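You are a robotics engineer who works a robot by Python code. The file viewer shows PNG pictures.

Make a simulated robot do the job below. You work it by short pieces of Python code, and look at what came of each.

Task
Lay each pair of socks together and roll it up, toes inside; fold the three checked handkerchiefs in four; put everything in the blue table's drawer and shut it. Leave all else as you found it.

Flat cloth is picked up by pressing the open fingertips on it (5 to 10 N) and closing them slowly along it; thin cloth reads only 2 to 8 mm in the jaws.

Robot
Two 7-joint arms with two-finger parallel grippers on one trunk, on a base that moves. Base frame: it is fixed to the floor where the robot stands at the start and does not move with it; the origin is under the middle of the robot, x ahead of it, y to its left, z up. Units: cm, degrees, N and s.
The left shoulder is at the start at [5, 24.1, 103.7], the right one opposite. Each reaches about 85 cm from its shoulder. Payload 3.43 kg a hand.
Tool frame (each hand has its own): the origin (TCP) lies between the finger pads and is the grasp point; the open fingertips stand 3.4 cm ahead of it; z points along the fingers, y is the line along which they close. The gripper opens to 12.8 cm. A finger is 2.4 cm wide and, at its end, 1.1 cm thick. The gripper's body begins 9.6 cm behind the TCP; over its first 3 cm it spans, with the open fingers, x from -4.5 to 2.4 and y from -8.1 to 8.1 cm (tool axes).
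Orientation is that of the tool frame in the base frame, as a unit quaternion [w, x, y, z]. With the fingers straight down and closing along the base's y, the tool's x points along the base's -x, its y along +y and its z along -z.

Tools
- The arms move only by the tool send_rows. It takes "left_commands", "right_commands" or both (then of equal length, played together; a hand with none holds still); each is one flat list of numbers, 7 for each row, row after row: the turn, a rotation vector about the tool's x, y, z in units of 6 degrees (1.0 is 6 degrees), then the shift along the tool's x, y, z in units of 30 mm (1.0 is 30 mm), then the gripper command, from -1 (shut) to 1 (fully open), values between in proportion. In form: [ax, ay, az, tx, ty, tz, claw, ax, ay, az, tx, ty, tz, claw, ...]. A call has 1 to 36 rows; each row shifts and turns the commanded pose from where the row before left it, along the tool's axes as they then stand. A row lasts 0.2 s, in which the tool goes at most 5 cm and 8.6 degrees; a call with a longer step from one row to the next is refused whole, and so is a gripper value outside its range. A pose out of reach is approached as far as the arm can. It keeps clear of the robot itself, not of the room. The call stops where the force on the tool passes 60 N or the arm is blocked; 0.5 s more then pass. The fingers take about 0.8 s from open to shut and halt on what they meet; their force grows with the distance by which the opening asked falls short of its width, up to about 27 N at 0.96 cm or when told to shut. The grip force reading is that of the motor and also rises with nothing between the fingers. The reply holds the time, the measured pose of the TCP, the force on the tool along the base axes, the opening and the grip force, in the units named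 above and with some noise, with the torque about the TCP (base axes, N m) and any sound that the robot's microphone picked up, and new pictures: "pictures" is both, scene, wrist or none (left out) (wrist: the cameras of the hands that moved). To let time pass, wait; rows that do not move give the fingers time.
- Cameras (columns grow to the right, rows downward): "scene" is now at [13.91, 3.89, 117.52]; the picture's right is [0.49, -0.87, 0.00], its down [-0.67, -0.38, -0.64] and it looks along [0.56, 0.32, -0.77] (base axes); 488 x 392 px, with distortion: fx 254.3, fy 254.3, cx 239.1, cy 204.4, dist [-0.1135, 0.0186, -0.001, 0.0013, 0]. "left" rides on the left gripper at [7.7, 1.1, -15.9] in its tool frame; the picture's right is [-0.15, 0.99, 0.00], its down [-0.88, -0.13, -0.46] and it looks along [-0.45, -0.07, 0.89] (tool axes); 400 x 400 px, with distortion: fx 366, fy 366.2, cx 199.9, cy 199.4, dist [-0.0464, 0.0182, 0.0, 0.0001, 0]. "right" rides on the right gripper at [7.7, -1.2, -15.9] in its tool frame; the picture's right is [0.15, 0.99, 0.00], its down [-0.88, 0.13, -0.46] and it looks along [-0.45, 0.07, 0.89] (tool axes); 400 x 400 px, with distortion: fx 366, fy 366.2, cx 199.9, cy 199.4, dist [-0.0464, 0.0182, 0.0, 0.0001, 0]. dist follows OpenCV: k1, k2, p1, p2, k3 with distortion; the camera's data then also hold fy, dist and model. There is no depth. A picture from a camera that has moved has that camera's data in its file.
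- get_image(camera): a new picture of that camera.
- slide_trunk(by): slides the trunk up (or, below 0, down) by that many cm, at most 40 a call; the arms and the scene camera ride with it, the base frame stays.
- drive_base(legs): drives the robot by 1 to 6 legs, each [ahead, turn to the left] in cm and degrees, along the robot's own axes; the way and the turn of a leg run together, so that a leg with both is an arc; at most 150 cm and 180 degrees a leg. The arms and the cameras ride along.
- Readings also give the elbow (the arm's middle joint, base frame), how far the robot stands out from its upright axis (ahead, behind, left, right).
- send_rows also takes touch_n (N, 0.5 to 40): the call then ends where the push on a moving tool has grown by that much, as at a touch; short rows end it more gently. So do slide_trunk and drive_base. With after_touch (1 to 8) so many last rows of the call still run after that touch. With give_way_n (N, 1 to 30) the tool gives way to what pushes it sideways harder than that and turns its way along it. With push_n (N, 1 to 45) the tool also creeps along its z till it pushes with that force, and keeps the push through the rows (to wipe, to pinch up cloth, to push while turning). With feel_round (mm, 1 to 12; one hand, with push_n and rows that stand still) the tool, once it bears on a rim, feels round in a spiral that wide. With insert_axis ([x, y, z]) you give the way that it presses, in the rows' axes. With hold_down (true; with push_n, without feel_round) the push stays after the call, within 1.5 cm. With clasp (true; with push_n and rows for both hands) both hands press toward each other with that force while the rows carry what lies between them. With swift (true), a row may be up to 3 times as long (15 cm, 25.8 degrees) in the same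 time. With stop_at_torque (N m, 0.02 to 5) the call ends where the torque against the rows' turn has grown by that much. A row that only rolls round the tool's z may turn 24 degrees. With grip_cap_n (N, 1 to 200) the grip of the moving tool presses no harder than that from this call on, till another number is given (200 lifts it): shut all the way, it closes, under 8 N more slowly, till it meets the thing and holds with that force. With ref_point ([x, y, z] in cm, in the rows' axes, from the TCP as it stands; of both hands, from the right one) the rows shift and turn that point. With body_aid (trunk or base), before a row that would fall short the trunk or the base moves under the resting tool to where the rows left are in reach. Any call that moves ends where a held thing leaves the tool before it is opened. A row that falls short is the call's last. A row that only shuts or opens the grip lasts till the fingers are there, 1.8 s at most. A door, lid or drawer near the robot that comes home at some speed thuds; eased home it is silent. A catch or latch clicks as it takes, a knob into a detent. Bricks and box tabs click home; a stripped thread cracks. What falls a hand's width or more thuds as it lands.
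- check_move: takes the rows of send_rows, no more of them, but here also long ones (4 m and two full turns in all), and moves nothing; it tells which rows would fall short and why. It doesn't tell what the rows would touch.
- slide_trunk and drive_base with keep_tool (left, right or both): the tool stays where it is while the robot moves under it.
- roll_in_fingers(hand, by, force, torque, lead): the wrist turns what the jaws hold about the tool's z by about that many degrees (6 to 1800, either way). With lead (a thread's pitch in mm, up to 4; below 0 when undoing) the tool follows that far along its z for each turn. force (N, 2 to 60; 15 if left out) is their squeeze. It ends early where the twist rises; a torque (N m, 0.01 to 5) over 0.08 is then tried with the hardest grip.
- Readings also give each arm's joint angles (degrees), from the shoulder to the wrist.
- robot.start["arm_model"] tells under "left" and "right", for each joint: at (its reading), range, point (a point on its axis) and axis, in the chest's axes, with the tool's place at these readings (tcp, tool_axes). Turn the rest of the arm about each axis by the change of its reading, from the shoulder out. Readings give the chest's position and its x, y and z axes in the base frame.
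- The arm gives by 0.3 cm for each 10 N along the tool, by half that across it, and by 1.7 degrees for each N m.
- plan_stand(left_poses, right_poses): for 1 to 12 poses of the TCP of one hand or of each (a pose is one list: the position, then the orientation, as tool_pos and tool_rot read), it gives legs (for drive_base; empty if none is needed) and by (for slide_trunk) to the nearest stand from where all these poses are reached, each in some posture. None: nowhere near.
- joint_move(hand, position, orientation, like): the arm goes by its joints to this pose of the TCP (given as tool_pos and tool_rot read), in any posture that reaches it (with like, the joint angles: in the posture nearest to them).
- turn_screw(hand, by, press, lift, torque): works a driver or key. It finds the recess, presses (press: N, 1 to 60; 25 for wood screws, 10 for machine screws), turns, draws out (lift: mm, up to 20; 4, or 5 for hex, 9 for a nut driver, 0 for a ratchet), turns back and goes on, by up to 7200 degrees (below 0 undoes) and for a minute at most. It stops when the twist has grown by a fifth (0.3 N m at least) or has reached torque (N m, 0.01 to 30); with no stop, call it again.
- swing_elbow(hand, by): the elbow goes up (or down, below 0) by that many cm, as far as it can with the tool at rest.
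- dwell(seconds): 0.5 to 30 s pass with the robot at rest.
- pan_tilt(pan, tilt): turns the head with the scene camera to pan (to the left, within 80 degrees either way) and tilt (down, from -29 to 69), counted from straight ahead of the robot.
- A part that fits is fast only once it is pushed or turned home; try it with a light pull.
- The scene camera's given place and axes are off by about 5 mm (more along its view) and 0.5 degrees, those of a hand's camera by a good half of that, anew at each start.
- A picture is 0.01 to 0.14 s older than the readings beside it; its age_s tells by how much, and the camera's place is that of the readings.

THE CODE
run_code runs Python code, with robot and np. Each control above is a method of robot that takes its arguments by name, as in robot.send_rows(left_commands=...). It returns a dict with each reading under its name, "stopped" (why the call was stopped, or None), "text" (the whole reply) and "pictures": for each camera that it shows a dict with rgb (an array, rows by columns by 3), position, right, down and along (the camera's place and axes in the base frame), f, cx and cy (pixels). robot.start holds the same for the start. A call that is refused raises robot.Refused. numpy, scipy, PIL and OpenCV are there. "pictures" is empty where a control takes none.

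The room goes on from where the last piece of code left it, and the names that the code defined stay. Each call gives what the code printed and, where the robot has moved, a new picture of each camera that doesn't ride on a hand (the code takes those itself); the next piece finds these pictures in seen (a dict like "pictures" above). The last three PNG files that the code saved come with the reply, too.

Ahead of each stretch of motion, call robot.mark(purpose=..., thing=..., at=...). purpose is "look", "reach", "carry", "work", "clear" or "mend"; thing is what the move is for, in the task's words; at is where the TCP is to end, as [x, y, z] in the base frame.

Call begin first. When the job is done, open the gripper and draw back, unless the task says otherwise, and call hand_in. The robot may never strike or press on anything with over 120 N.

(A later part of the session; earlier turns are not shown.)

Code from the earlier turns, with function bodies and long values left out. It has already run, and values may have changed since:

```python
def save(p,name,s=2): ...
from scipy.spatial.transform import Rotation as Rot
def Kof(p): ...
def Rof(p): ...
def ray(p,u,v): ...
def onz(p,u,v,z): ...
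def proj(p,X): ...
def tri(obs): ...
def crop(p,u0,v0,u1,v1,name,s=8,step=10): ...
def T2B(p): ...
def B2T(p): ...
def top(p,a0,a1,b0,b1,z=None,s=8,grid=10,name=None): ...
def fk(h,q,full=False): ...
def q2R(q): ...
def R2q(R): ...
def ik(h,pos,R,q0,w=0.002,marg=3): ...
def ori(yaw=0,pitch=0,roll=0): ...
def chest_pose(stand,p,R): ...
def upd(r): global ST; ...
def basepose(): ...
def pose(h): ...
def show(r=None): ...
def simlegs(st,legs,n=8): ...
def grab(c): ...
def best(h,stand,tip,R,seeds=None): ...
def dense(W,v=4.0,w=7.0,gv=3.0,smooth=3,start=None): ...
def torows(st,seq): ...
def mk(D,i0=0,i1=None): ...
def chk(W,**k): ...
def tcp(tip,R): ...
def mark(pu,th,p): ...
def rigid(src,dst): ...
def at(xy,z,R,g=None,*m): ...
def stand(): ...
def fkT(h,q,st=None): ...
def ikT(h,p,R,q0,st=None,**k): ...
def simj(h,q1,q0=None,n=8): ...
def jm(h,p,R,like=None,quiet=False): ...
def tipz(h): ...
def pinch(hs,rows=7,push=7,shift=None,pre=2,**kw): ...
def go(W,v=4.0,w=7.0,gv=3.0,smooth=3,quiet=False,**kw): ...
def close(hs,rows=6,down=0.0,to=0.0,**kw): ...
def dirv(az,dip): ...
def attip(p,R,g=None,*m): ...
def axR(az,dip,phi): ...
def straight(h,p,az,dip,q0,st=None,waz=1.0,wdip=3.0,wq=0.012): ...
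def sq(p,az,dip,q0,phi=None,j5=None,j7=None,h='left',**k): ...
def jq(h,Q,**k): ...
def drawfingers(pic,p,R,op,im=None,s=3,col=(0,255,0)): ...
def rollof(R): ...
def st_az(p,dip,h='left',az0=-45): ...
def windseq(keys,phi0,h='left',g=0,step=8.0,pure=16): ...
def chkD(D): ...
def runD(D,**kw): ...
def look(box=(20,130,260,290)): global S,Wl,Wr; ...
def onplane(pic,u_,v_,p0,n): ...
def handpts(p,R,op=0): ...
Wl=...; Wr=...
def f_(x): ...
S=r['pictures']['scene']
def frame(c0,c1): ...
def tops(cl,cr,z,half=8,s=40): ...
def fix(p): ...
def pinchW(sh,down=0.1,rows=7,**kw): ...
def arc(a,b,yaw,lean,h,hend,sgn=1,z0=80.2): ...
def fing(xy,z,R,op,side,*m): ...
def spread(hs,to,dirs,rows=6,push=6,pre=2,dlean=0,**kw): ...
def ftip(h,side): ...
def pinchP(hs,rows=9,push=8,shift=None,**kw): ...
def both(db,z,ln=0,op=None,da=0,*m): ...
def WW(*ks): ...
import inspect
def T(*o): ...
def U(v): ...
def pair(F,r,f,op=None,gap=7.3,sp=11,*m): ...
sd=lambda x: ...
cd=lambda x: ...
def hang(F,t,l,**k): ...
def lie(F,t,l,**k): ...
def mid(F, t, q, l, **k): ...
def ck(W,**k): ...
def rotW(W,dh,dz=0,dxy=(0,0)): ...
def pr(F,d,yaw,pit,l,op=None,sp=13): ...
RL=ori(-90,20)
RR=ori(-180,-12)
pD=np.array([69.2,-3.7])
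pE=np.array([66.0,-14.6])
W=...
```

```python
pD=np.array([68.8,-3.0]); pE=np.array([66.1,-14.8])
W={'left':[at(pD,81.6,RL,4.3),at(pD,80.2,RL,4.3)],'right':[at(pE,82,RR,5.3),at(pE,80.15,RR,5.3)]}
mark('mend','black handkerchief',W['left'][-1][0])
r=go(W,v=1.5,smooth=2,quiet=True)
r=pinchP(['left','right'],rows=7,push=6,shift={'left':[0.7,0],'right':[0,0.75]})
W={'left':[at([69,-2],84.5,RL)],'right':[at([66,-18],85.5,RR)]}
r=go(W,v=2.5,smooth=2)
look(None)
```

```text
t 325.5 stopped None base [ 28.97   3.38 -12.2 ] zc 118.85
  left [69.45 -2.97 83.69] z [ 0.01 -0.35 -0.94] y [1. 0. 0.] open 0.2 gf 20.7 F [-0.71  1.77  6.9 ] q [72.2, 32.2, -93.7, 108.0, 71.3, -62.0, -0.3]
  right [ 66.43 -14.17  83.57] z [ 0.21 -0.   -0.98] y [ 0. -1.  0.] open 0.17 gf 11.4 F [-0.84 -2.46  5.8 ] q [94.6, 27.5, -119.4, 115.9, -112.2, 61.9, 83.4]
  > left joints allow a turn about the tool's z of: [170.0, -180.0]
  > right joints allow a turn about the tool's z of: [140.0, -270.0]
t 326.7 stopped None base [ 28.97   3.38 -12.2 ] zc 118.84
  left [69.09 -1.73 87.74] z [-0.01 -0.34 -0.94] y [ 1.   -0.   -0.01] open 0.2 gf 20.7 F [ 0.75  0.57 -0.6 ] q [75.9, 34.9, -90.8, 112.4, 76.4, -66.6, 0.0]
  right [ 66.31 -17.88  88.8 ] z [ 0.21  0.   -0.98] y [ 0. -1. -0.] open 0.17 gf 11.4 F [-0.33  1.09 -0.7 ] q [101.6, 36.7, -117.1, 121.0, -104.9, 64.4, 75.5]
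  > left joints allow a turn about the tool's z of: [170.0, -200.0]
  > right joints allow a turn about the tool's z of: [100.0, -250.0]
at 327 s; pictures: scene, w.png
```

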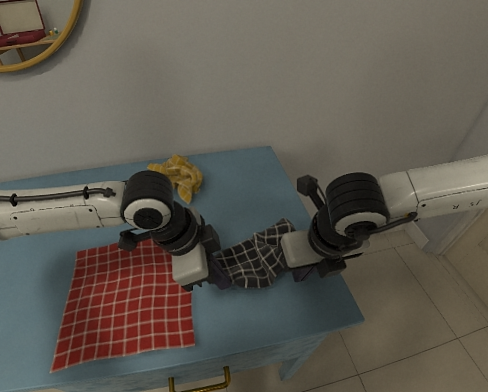

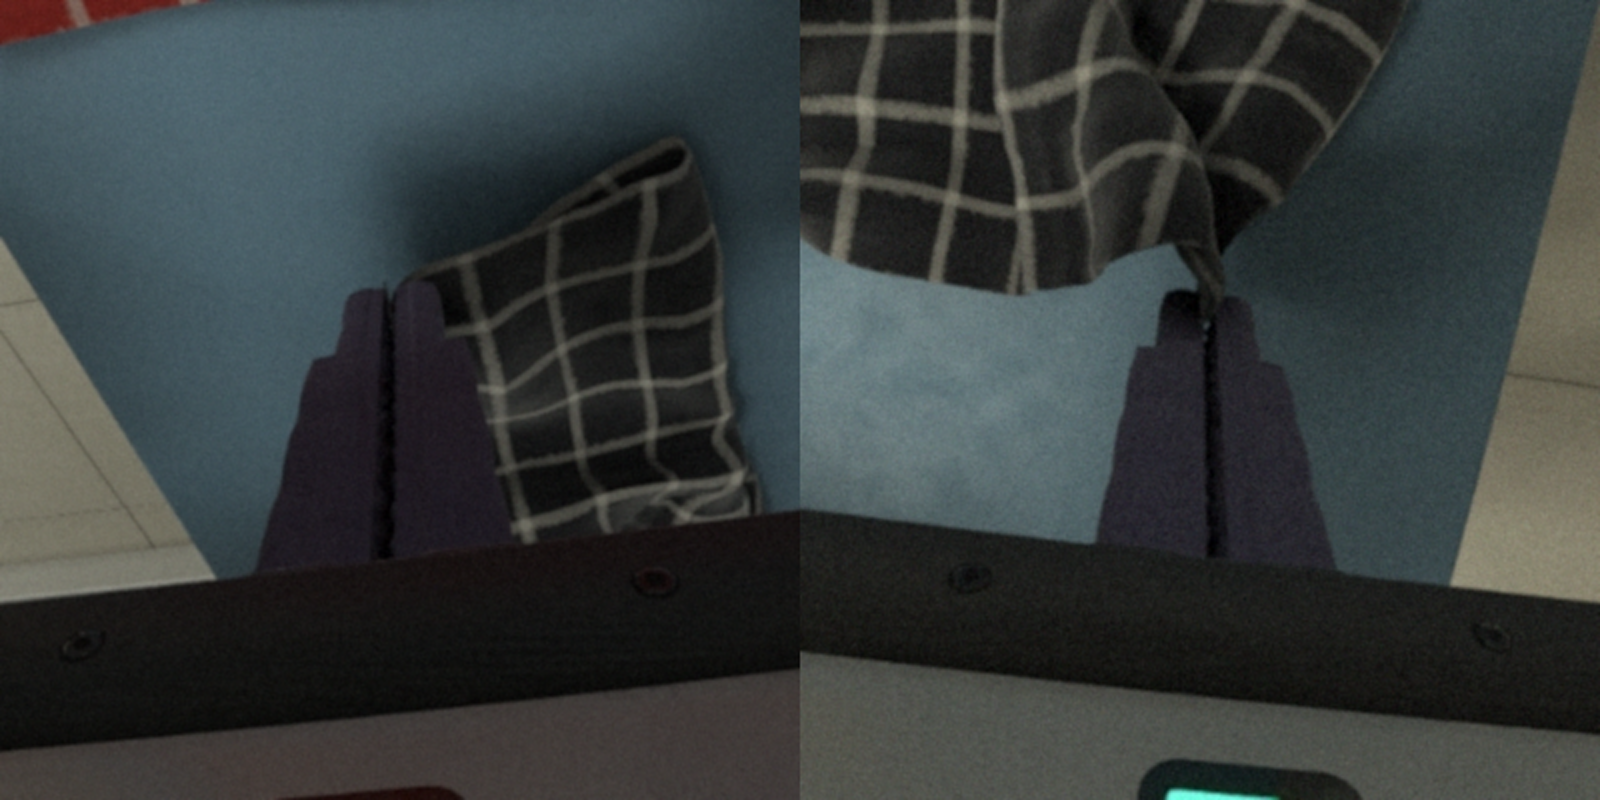

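```python
RL2=ori(-90,15); RR2=ori(-160,-10)
for a in [60,62,64]:
    W={'left':[at([66,-0.5],97,RL2),at([a,0],110,RL2)],'right':[at([65,-20.5],97,RR2),at([a,-21.5],110,RR2)]}
    t=ck(W,v=4); print(a,t)
    if 'every' in t: break
mark('mend','black handkerchief',W['left'][-1][0])
r=go(W,v=4)
look(None)
crop(S,130,60,420,392,'c.png',s=4,step=20)
```

```text
60 9: every row is in reach
t 328.9 stopped None base [ 28.97   3.38 -12.2 ] zc 118.71
  left [ 59.92  -0.01 113.47] z [ 0.   -0.26 -0.97] y [ 1. -0.  0.] open 0.2 gf 21.1 F [ 0.44  1.44 -1.4 ] q [106.0, 29.5, -69.6, 120.4, 112.3, -92.1, 18.5]
  right [ 60.29 -21.41 113.5 ] z [ 0.16  0.06 -0.98] y [ 0.34 -0.94 -0.  ] open 0.17 gf 11.4 F [ 0.15  1.23 -1.1 ] q [130.9, 51.6, -98.7, 122.0, -62.4, 88.8, 38.4]
  > left joints allow a turn about the tool's z of: [190.0, -190.0]
  > right joints allow a turn about the tool's z of: [150.0, -220.0]
at 331 s; pictures: scene, w.png, c.png
```

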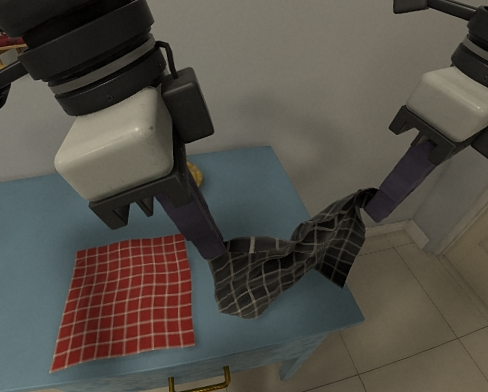

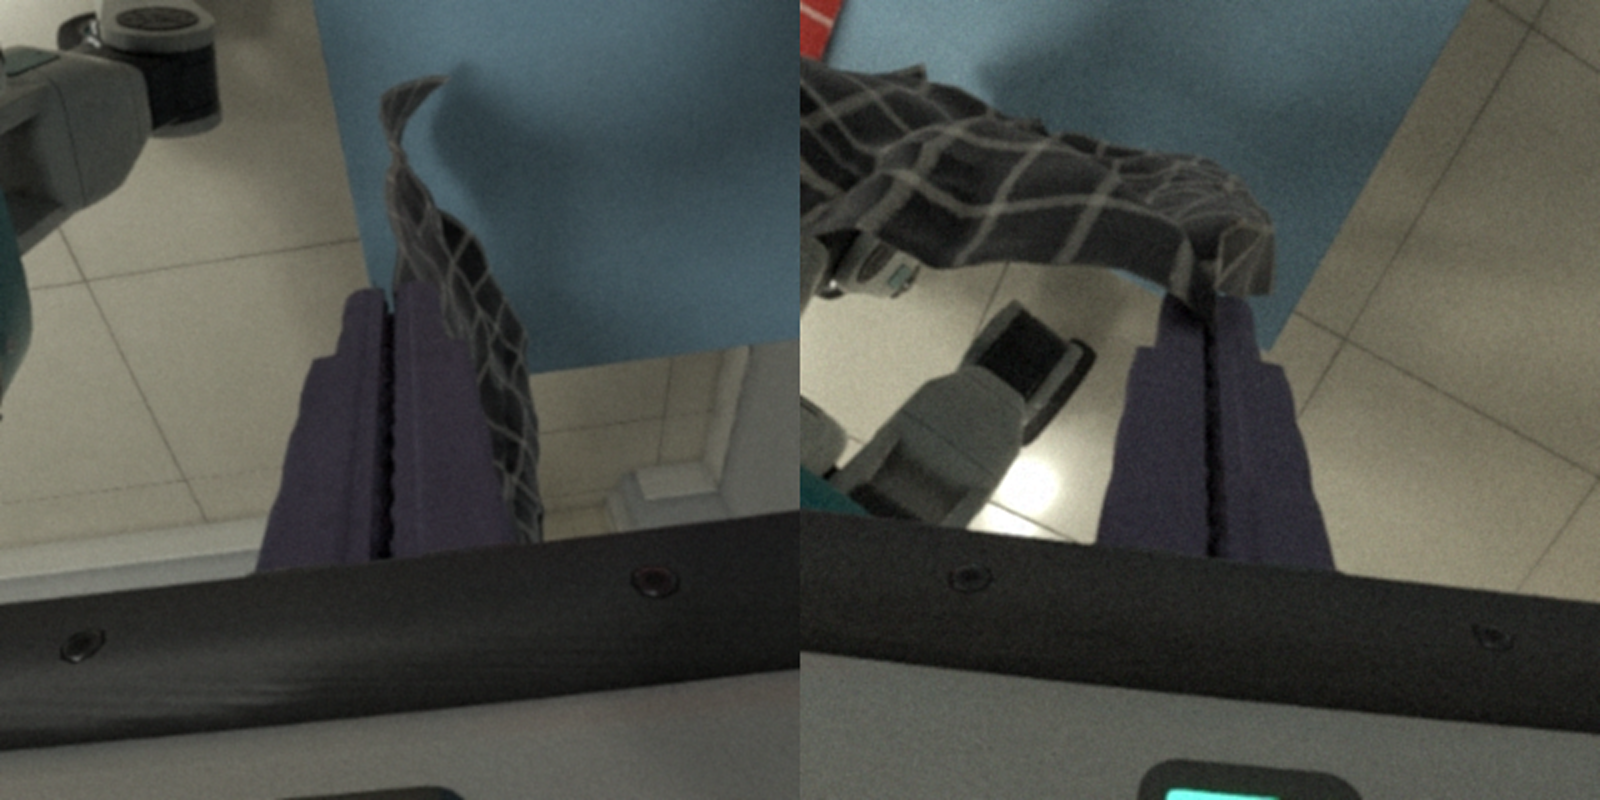

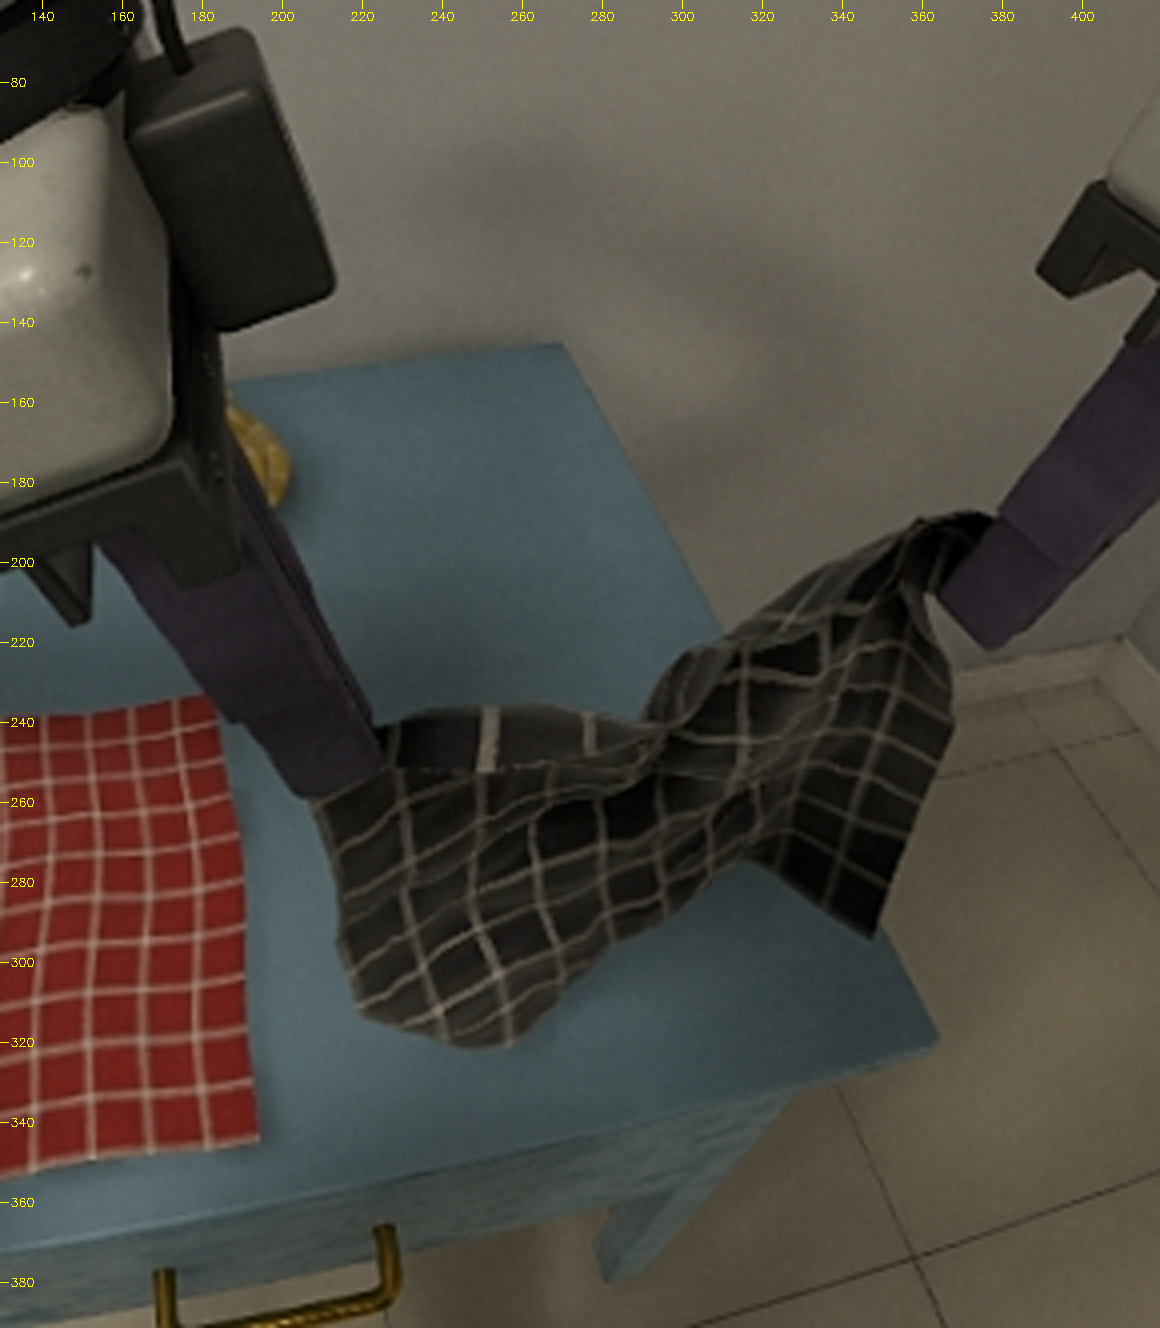

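```python
Sf=fix(S)
print('BL',T((Wl,226,37),(Wr,62,33)),T((Wl,226,37),(Wr,62,33),(Sf,235,296)))
for z in [82,84,86]: print(z,B2T(onz(Sf,347,293,z)),B2T(onz(Wl,226,37,z)),B2T(onz(Sf,316,274,z)))
for a in [49,51,53]:
  for RL3 in [ori(-90,15),ori(-60,12,-5)]:
    RR3=ori(-150,-10)
    W={'left':[at([a,0.5],109,RL3),at([a,0.5],101,RL3),at([60,0.5],95,RL2),at([82,0.5],93,ori(-90,15,10))],'right':[at([a,-23],109,RR3),at([a,-23],101,RR3),at([60,-23],95,RR3),at([82,-23],93,ori(-150,-15))]}
    print(a,ck(W,v=4))
```

```text
BL (array([63.3, -2.7, 84.5]), [0.46, 0.46]) (array([63.7, -3.1, 86.5]), [1.0, 0.92, 1.12])
82 [ 62.08 -27.46  82.  ] [63.92 -3.52 82.  ] [ 67.95 -22.72  82.  ]
84 [ 61.37 -26.38  84.  ] [63.8  -2.84 84.  ] [ 67.01 -21.82  84.  ]
86 [ 60.66 -25.3   86.  ] [63.68 -2.17 86.  ] [ 66.07 -20.93  86.  ]
49 16: left hand would fall short: row 4, 5 (row 4: the arm would meet the robot's body; short by 1.5 cm and 0.0 degrees | right hand would fall short: row 5, 6 (row 5: joint 4 at its end (1 is at the shoulder); short by 1.1 cm and 0.0 degrees
49 18: left hand would fall short: row 5, 6 (row 5: the arm would meet the robot's body; short by 0.8 cm and 2.0 degrees | right hand would fall short: row 7 (row 7: joint 4 at its end (1 is at the shoulder); short by 3.6 cm and 0.0 degrees
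51 15: every row is in reach
51 18: every row is in reach
53 14: every row is in reach
53 18: every row is in reach
at 332 s; pictures: scene
```

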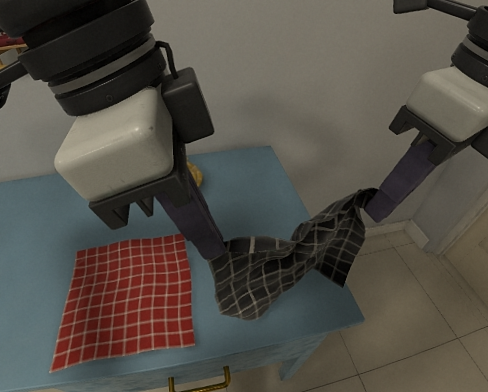

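```python
def lean(R,deg,az=0):
    """fingers lean toward azimuth az by deg"""
    return Rot.from_rotvec(np.radians(deg)*np.array([sd(az),-cd(az),0])).as_matrix()@R
RLv=ori(-90,12); RRv=lean(ori(-150,0),8,90)
for a,l in [(47,-20),(48,-15),(49,-12)]:
    W={'left':[at([a,0.5],110,lean(RLv,l)),at([a,0.5],101,lean(RLv,l)),at([59,0.5],95,lean(RLv,0)),at([82,0.5],93,lean(RLv,15))],
       'right':[at([a,-23.3],110,lean(RRv,l)),at([a,-23.3],101,lean(RRv,l)),at([59,-23.3],95,lean(RRv,0)),at([82,-23.3],93,lean(RRv,15))]}
    print(a,l,ck(W,v=4),W['left'][0][1][:,2])
```

```text
47 -20 18: every row is in reach [-0.33 -0.21 -0.92]
48 -15 17: every row is in reach [-0.25 -0.21 -0.94]
49 -12 17: every row is in reach [-0.2  -0.21 -0.96]
at 332 s; pictures: scene
```

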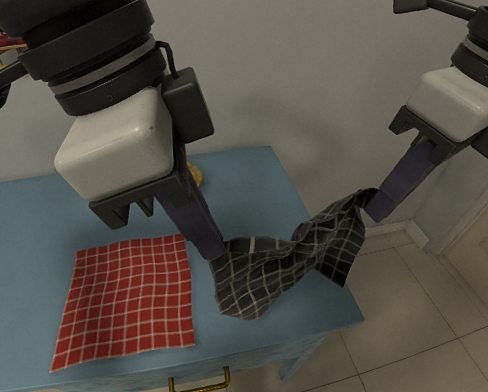

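```python
a,l=48,-15; bl,br=2.0,-22.0
W={'left':[at([a,bl],109.5,lean(RLv,l)),at([a,bl],100.5,lean(RLv,l)),at([59,bl],94,lean(RLv,0)),at([81,bl],92.5,lean(RLv,15))],
   'right':[at([a,br],109.5,lean(RRv,l)),at([a,br],100.5,lean(RRv,l)),at([59,br],94,lean(RRv,0)),at([81,br],92.5,lean(RRv,15))]}
t=ck(W,v=3); print(t)
if 'every' in t:
    mark('work','black handkerchief',W['left'][-1][0])
    r=go(W,v=3)
    look(None)
    top(fix(S),52,92,-32,12,s=22,grid=5,name='t.png')
```

```text
21: every row is in reach
t 336.9 stopped None base [ 28.97   3.38 -12.2 ] zc 118.71
  left [80.15  1.67 95.88] z [ 0.25 -0.21 -0.95] y [ 0.97 -0.    0.26] open 0.2 gf 20.7 F [-0.27  0.42 -1.  ] q [90.3, 35.1, -91.3, 105.1, 76.8, -74.8, -7.7]
  right [ 81.04 -21.91  95.95] z [ 0.25  0.14 -0.96] y [ 0.52 -0.85  0.01] open 0.17 gf 11.8 F [-2.11  2.31  0.9 ] q [101.8, 34.5, -107.5, 88.4, -83.2, 63.2, 9.1]
  > left joints allow a turn about the tool's z of: [160.0, -180.0]
  > right joints allow a turn about the tool's z of: [160.0, -180.0]
at 337 s; pictures: scene, w.png, t.png
```

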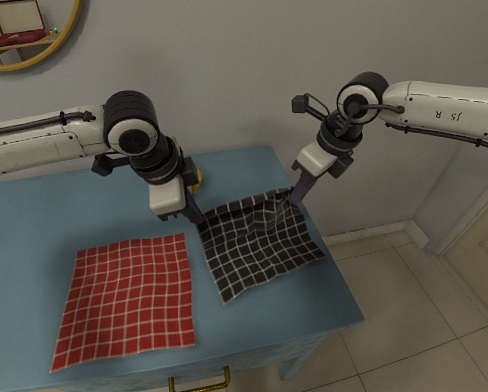

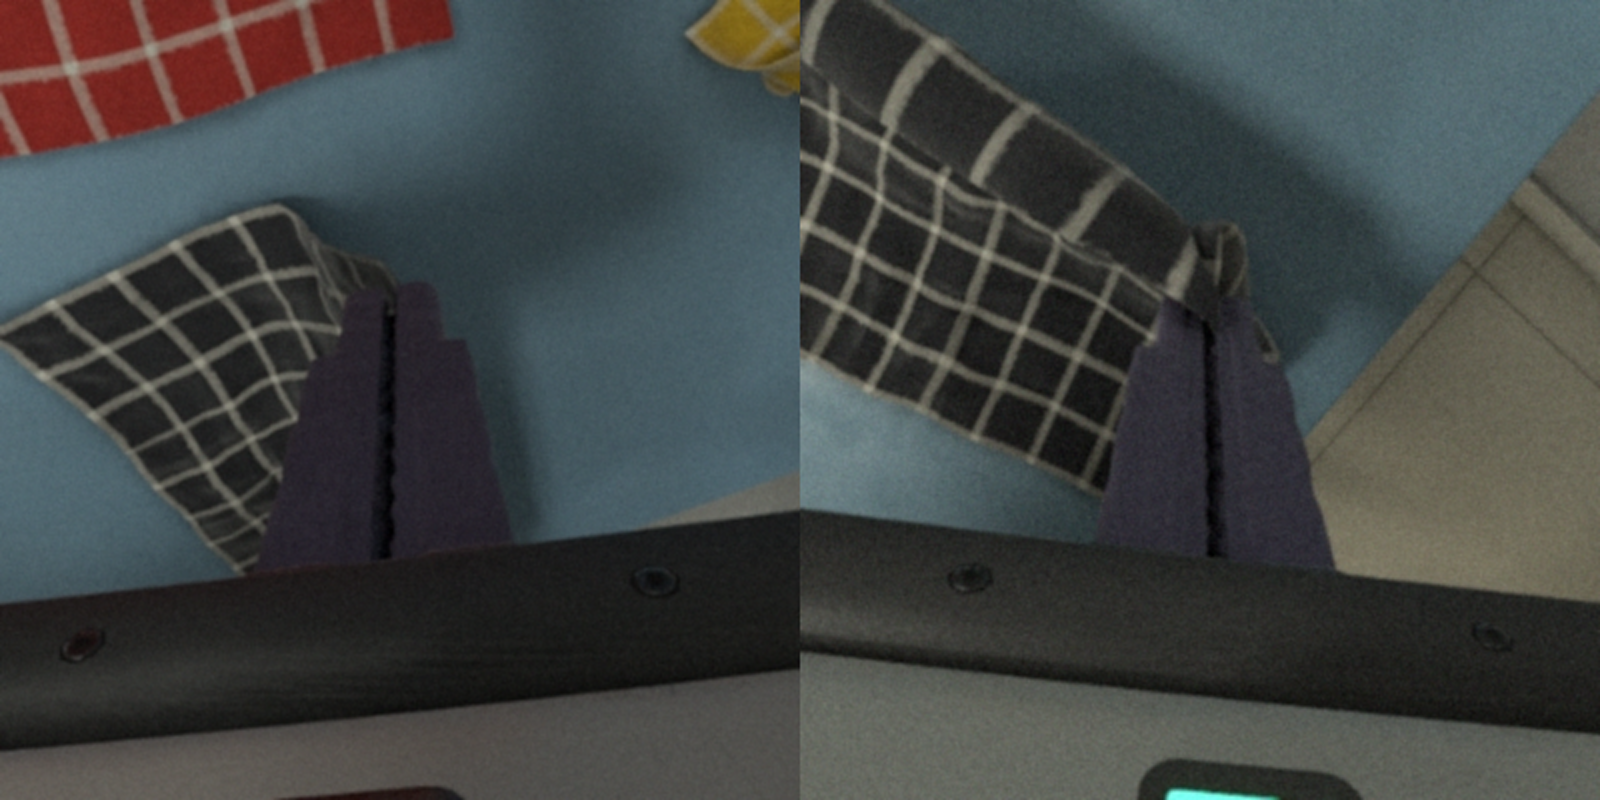

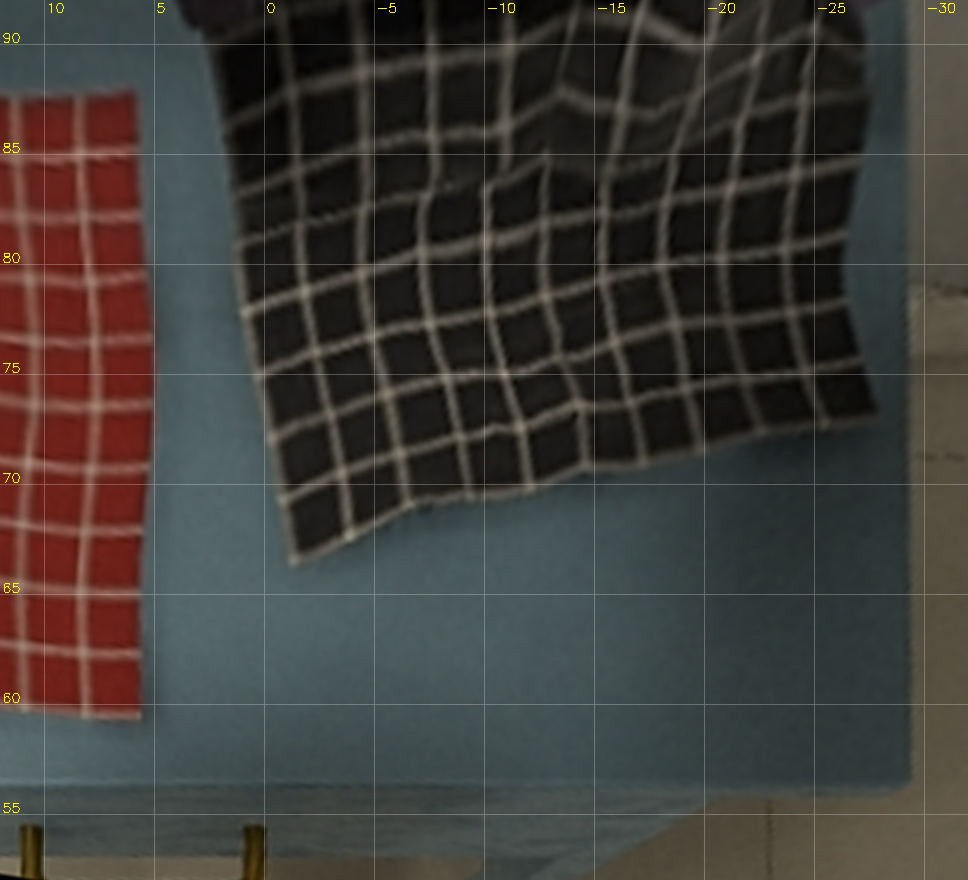

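```python
crop(S,180,165,340,310,'c.png',s=8,step=10)
crop(Wr,0,0,260,260,'r.png',s=4,step=20)
for h in ['left','right']: print(h,tipz(h),ftip(h,1),ftip(h,-1))
print(B2T(onz(Wl,0,164,80.2)),B2T(onz(Wl,27,151,80.2)),B2T(onz(Wl,21,188,80.2)))
```

```text
left 92.4645284207054 [81.49  0.95 92.8 ] [80.52  0.96 92.54]
right 92.40628016065028 [ 82.15 -21.85  92.7 ] [ 81.64 -21.02  92.69]
[66.8 -1.7 80.2] [69.27 -1.22 80.2 ] [67.33 -4.45 80.2 ]
at 337 s; pictures: c.png, r.png
```

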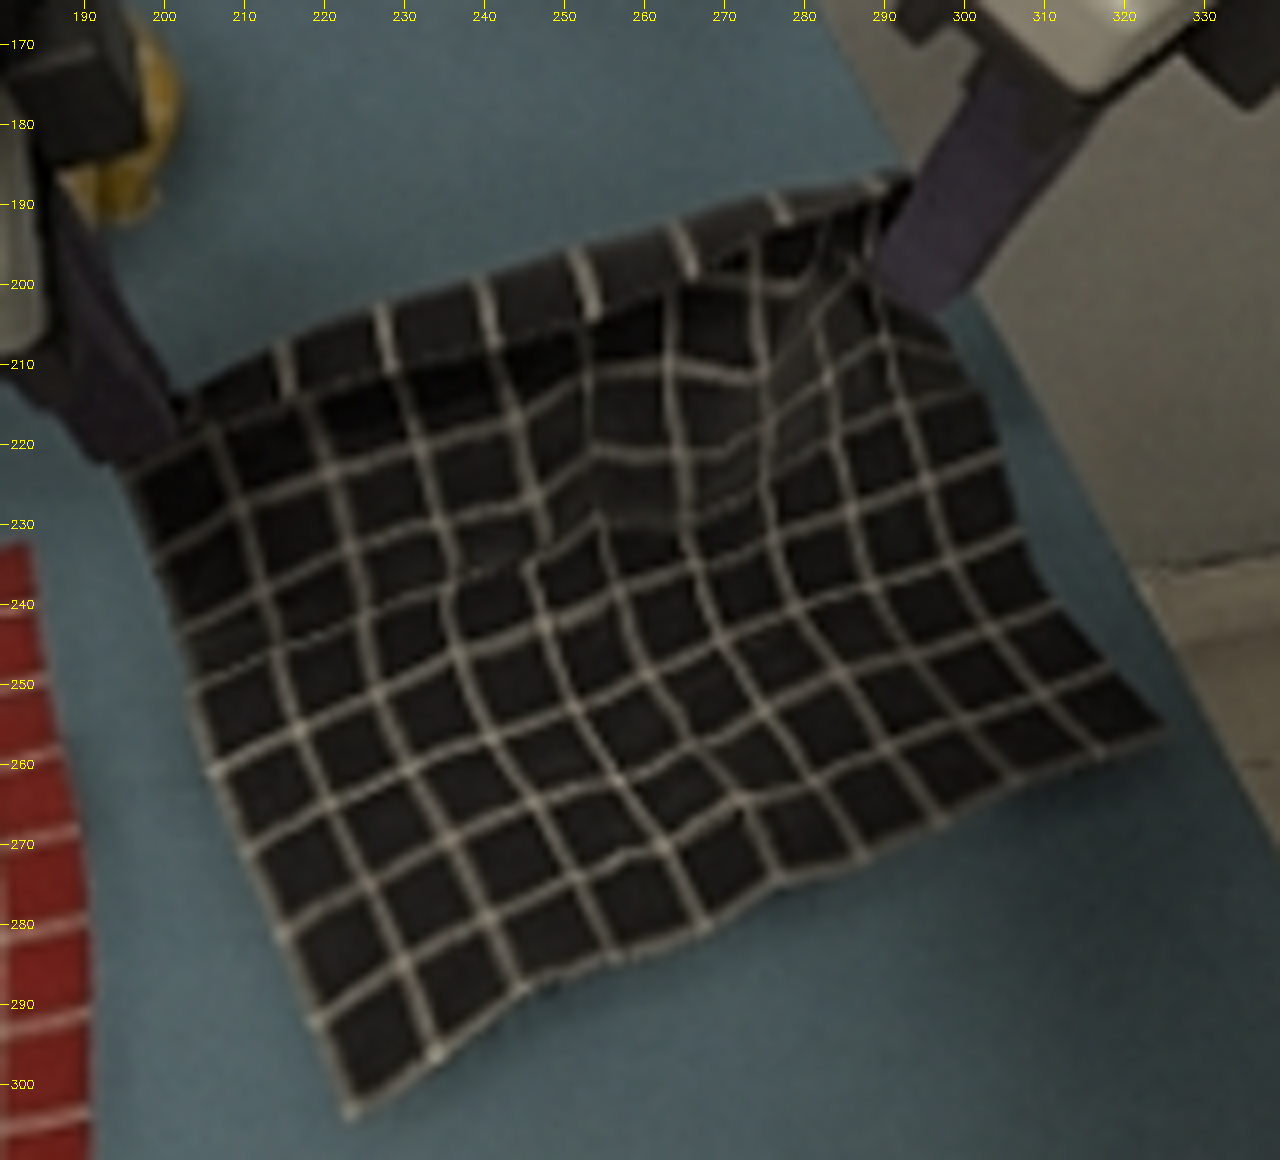

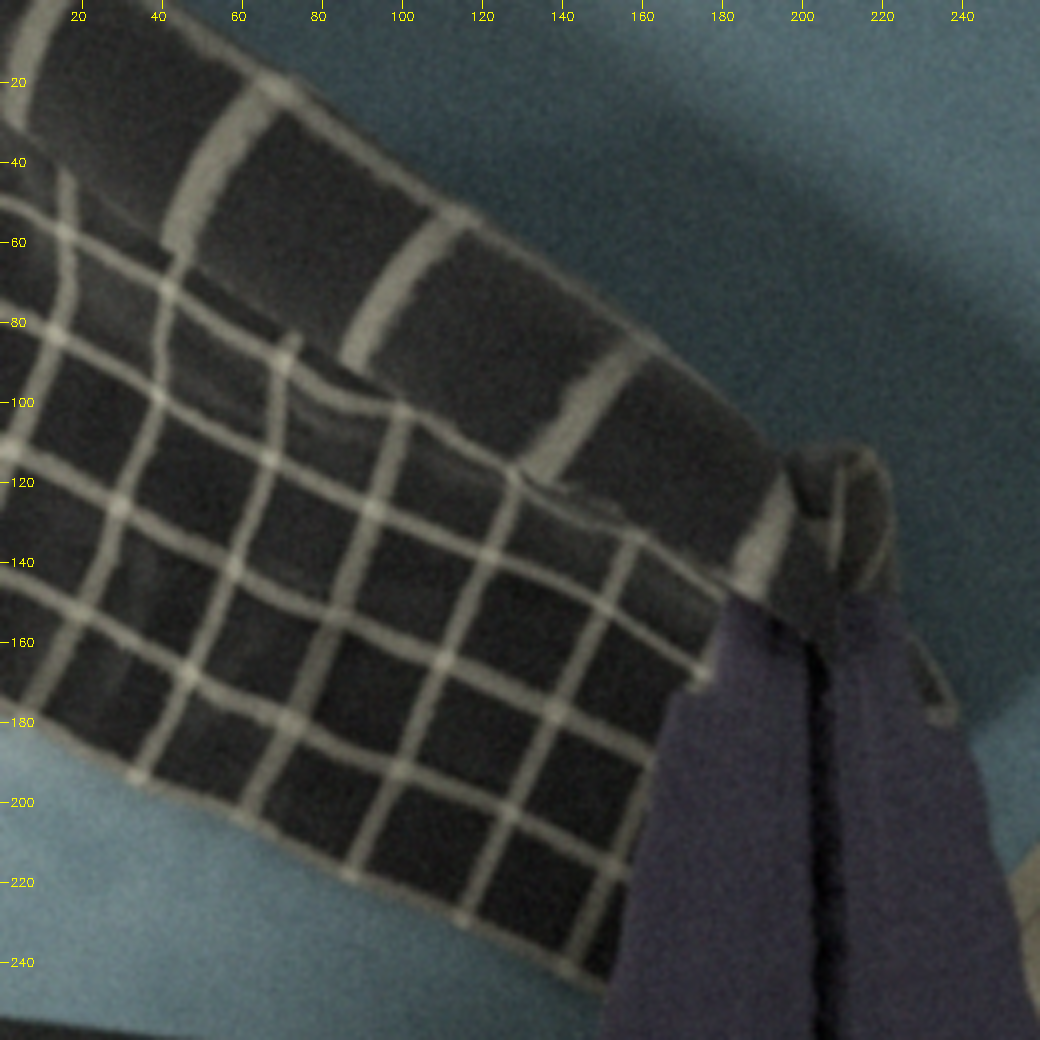

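```python
RLe=ori(-76,12); RRe=lean(ori(-140,0),8,100)
W={'left':[at([76.5,0.4],90.5,lean(RLe,22,14)),at([71.8,-0.9],86.5,lean(RLe,32,14)),at([69.3,-1.6],83,lean(RLe,38,14))],
   'right':[at([78.3,-22.9],90,lean(RRe,20,14)),at([74.6,-23.9],86.3,lean(RRe,26,14)),at([72.8,-24.5],83,lean(RRe,30,14))]}
t=ck(W,v=2.5,w=6); print(t)
if 'every' in t:
    mark('work','black handkerchief',W['left'][-1][0])
    r=go(W,v=2.5,w=6)
    look(None)
    top(fix(S),52,92,-32,12,z=80.5,s=22,grid=5,name='t.png')
```

```text
10: every row is in reach
t 339.5 stopped None base [ 28.97   3.38 -12.2 ] zc 118.7
  left [67.31 -2.5  85.82] z [ 0.64 -0.05 -0.77] y [0.76 0.19 0.62] open 0.2 gf 20.7 F [-1.26  2.3   0.1 ] q [79.1, 9.0, -112.1, 120.8, 35.8, -99.0, 50.5]
  right [ 71.9  -24.72  86.43] z [ 0.46  0.26 -0.85] y [ 0.64 -0.76  0.12] open 0.17 gf 11.1 F [-0.99  0.49  2.  ] q [89.5, 58.3, -113.4, 115.8, -116.2, 39.4, 14.7]
  > left joints allow a turn about the tool's z of: [160.0, -190.0]
  > right joints allow a turn about the tool's z of: [170.0, -200.0]
at 340 s; pictures: scene, w.png, t.png
```

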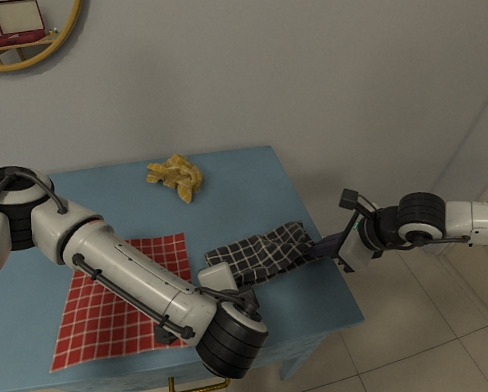

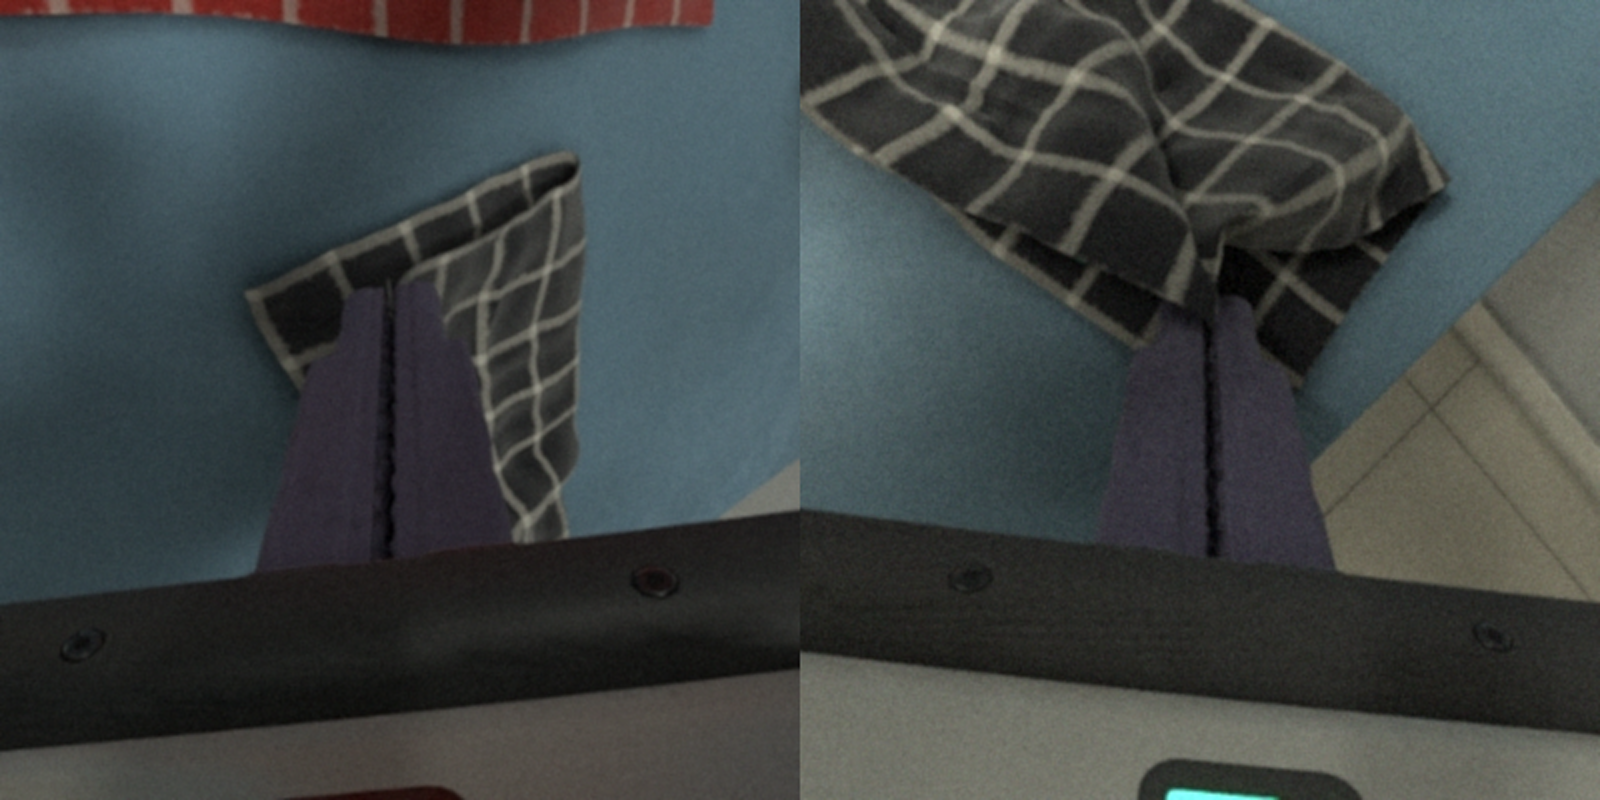

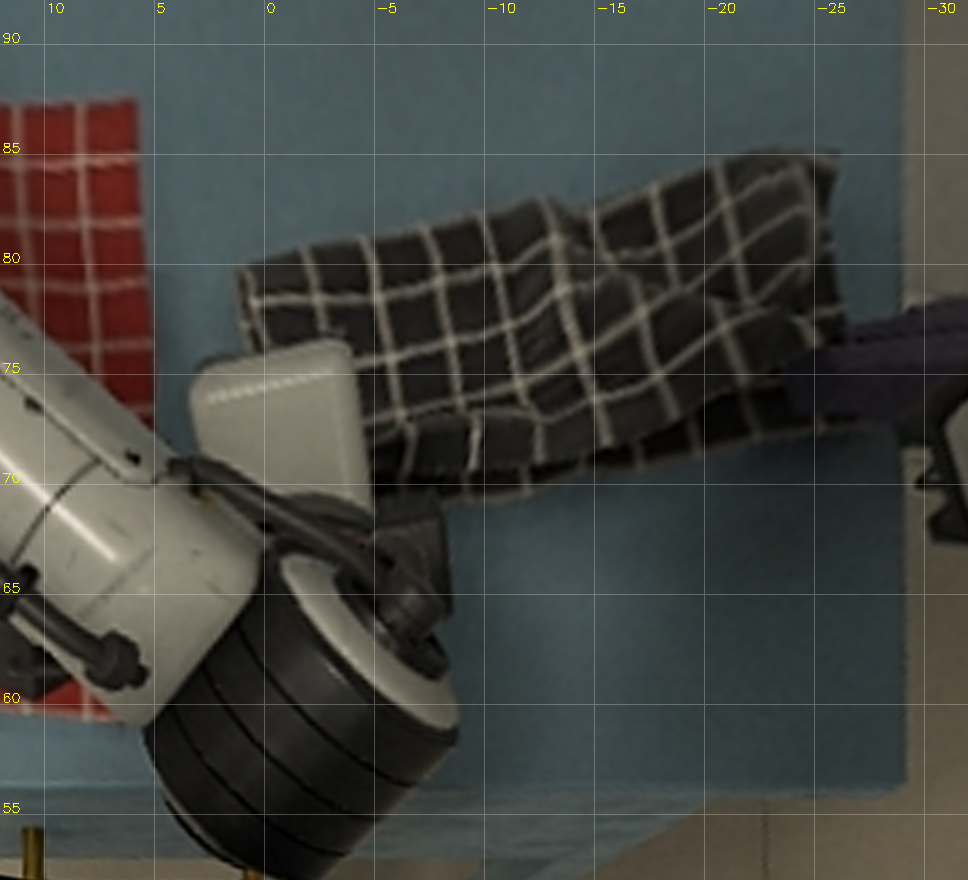

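```python
Rl=lean(RLe,40,14); Rr=lean(RRe,28,14)
kl=at([69.0,-1.5],81.4,Rl); kr=at([72.4,-25.1],81.2,Rr)
W={'left':[kl,(kl[0],Rl,1.8,2),(kl[0]-Rl[:,2]*4.5+[-0.5,0,-0.3],Rl,2.4),(kl[0]+[-4,0,11],ori(-65,12),5)],
   'right':[kr,(kr[0],Rr,3.5,2),(kr[0]-Rr[:,2]*4.5,Rr,4.5),(kr[0]+[2,1,11],ori(-160,0),6)]}
t=ck(W,v=2.2,w=7,gv=1.5); print(t)
if 'every' in t:
    mark('clear','black handkerchief',W['left'][-1][0])
    r=go(W,v=2.2,w=7,gv=1.5)
    look(None)
    top(fix(S),52,92,-32,12,z=80.5,s=22,grid=5,name='t.png')
```

```text
14: every row is in reach
t 342.9 stopped None base [ 28.97   3.38 -12.2 ] zc 118.75
  left [62.78 -2.32 95.08] z [ 0.09 -0.19 -0.98] y [0.91 0.42 0.  ] open 4.9 gf 0.0 F [-0.04  0.45  0.2 ] q [79.9, 24.6, -81.7, 123.9, 76.0, -90.0, 44.6]
  right [ 73.5  -24.37  95.66] z [-0. -0. -1.] y [ 0.35 -0.94  0.  ] open 5.8 gf 0.0 F [-1.16  2.27 -1.9 ] q [104.7, 35.3, -109.6, 93.0, -78.5, 78.7, 22.2]
  > left joints allow a turn about the tool's z of: [220.0, -130.0]
  > right joints allow a turn about the tool's z of: [150.0, -190.0]
at 343 s; pictures: scene, w.png, t.png
```

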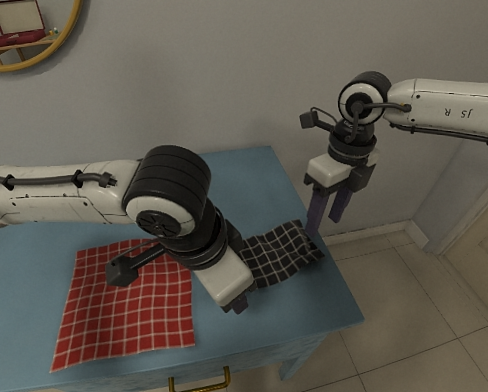

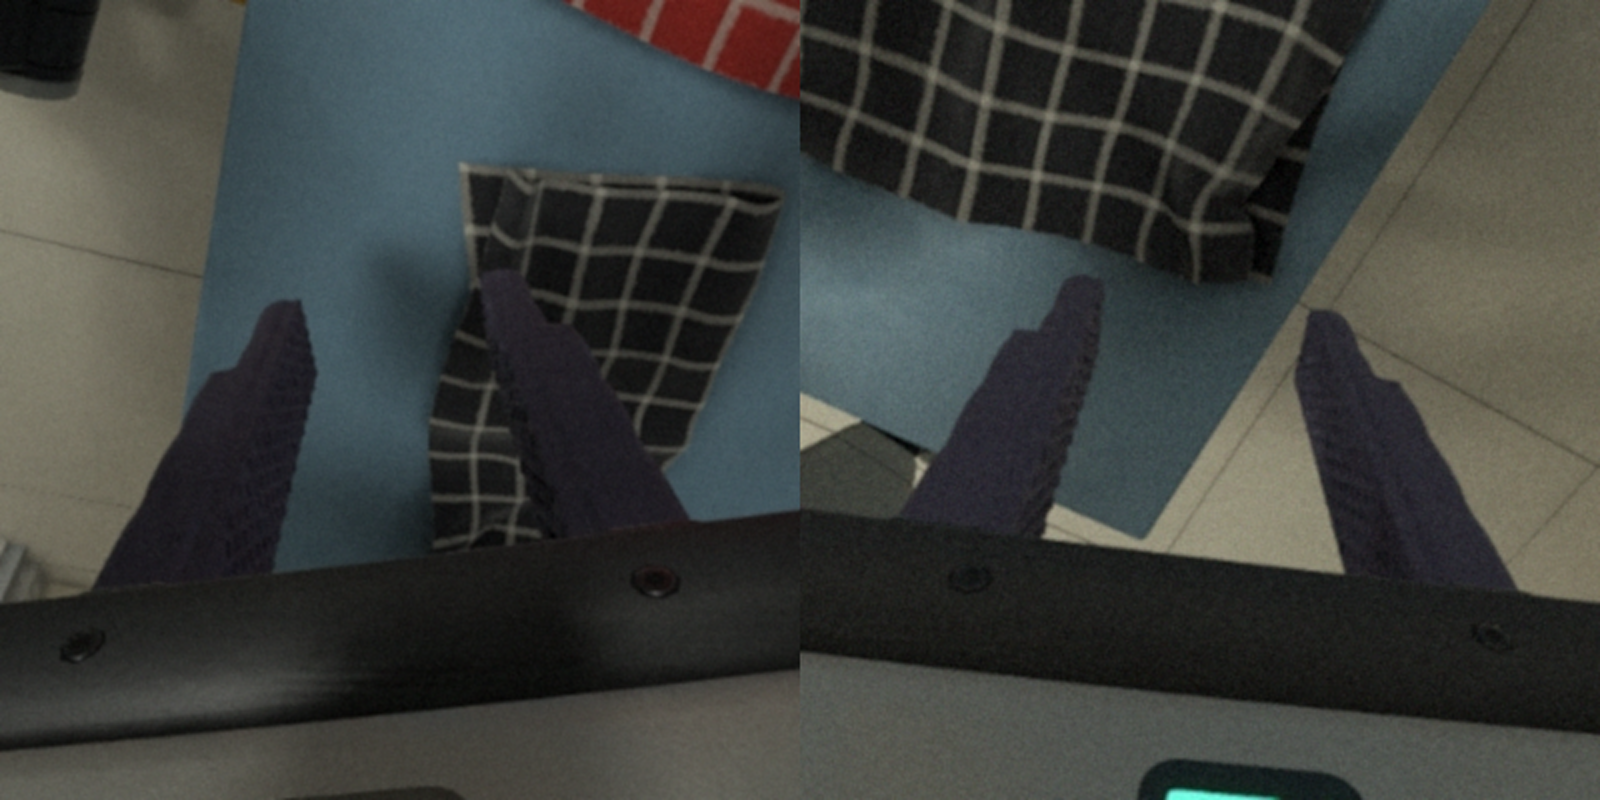

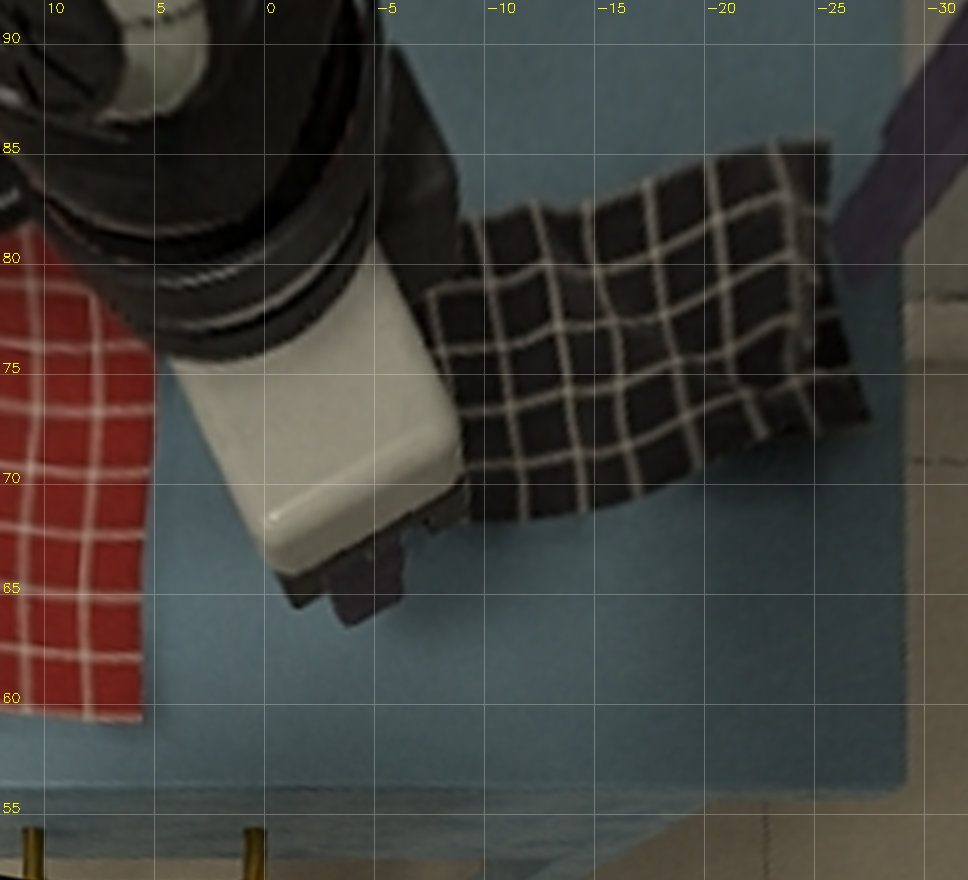

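```python
yw=9
RL=ori(yw,16); RR=ori(yw-180,10)
mL=np.array([72.2,-13.9]); mR=np.array([81.2,-12.5])
W={'left':[at([67,-9],90,ori(-25,14),7),at(mL,86,RL,8),at(mL,83,RL,8)],'right':[at([80.5,-19],91,ori(-166,6),7),at(mR,86,RR,8),at(mR,83,RR,8)]}
t=ck(W,v=3.5,w=8); print(t)
if 'every' in t:
    mark('reach','black handkerchief',W['left'][-1][0])
    r=go(W,v=3.5,w=8)
    look(None)
    tops([73,-13.5],[80,-12.5],80.6,half=9,s=40)
```

```text
13: every row is in reach
t 346.4 stopped None base [ 28.97   3.38 -12.2 ] zc 118.64
  left [ 72.23 -13.88  86.56] z [ 0.27  0.04 -0.96] y [-0.15  0.99 -0.  ] open 7.89 gf 0.0 F [ 0.85  1.39 -0.1 ] q [73.5, -4.5, -88.3, 79.0, 57.6, -93.4, 103.7]
  right [ 80.92 -12.55  86.47] z [-0.18 -0.03 -0.98] y [ 0.15 -0.99 -0.  ] open 8.09 gf 0.0 F [-0.    1.39 -0.1 ] q [88.3, -0.3, -109.5, 45.6, -73.1, 84.3, 22.7]
  > left joints allow a turn about the tool's z of: [280.0, -90.0]
  > right joints allow a turn about the tool's z of: [150.0, -190.0]
at 346 s; pictures: scene, w.png, t.png
```

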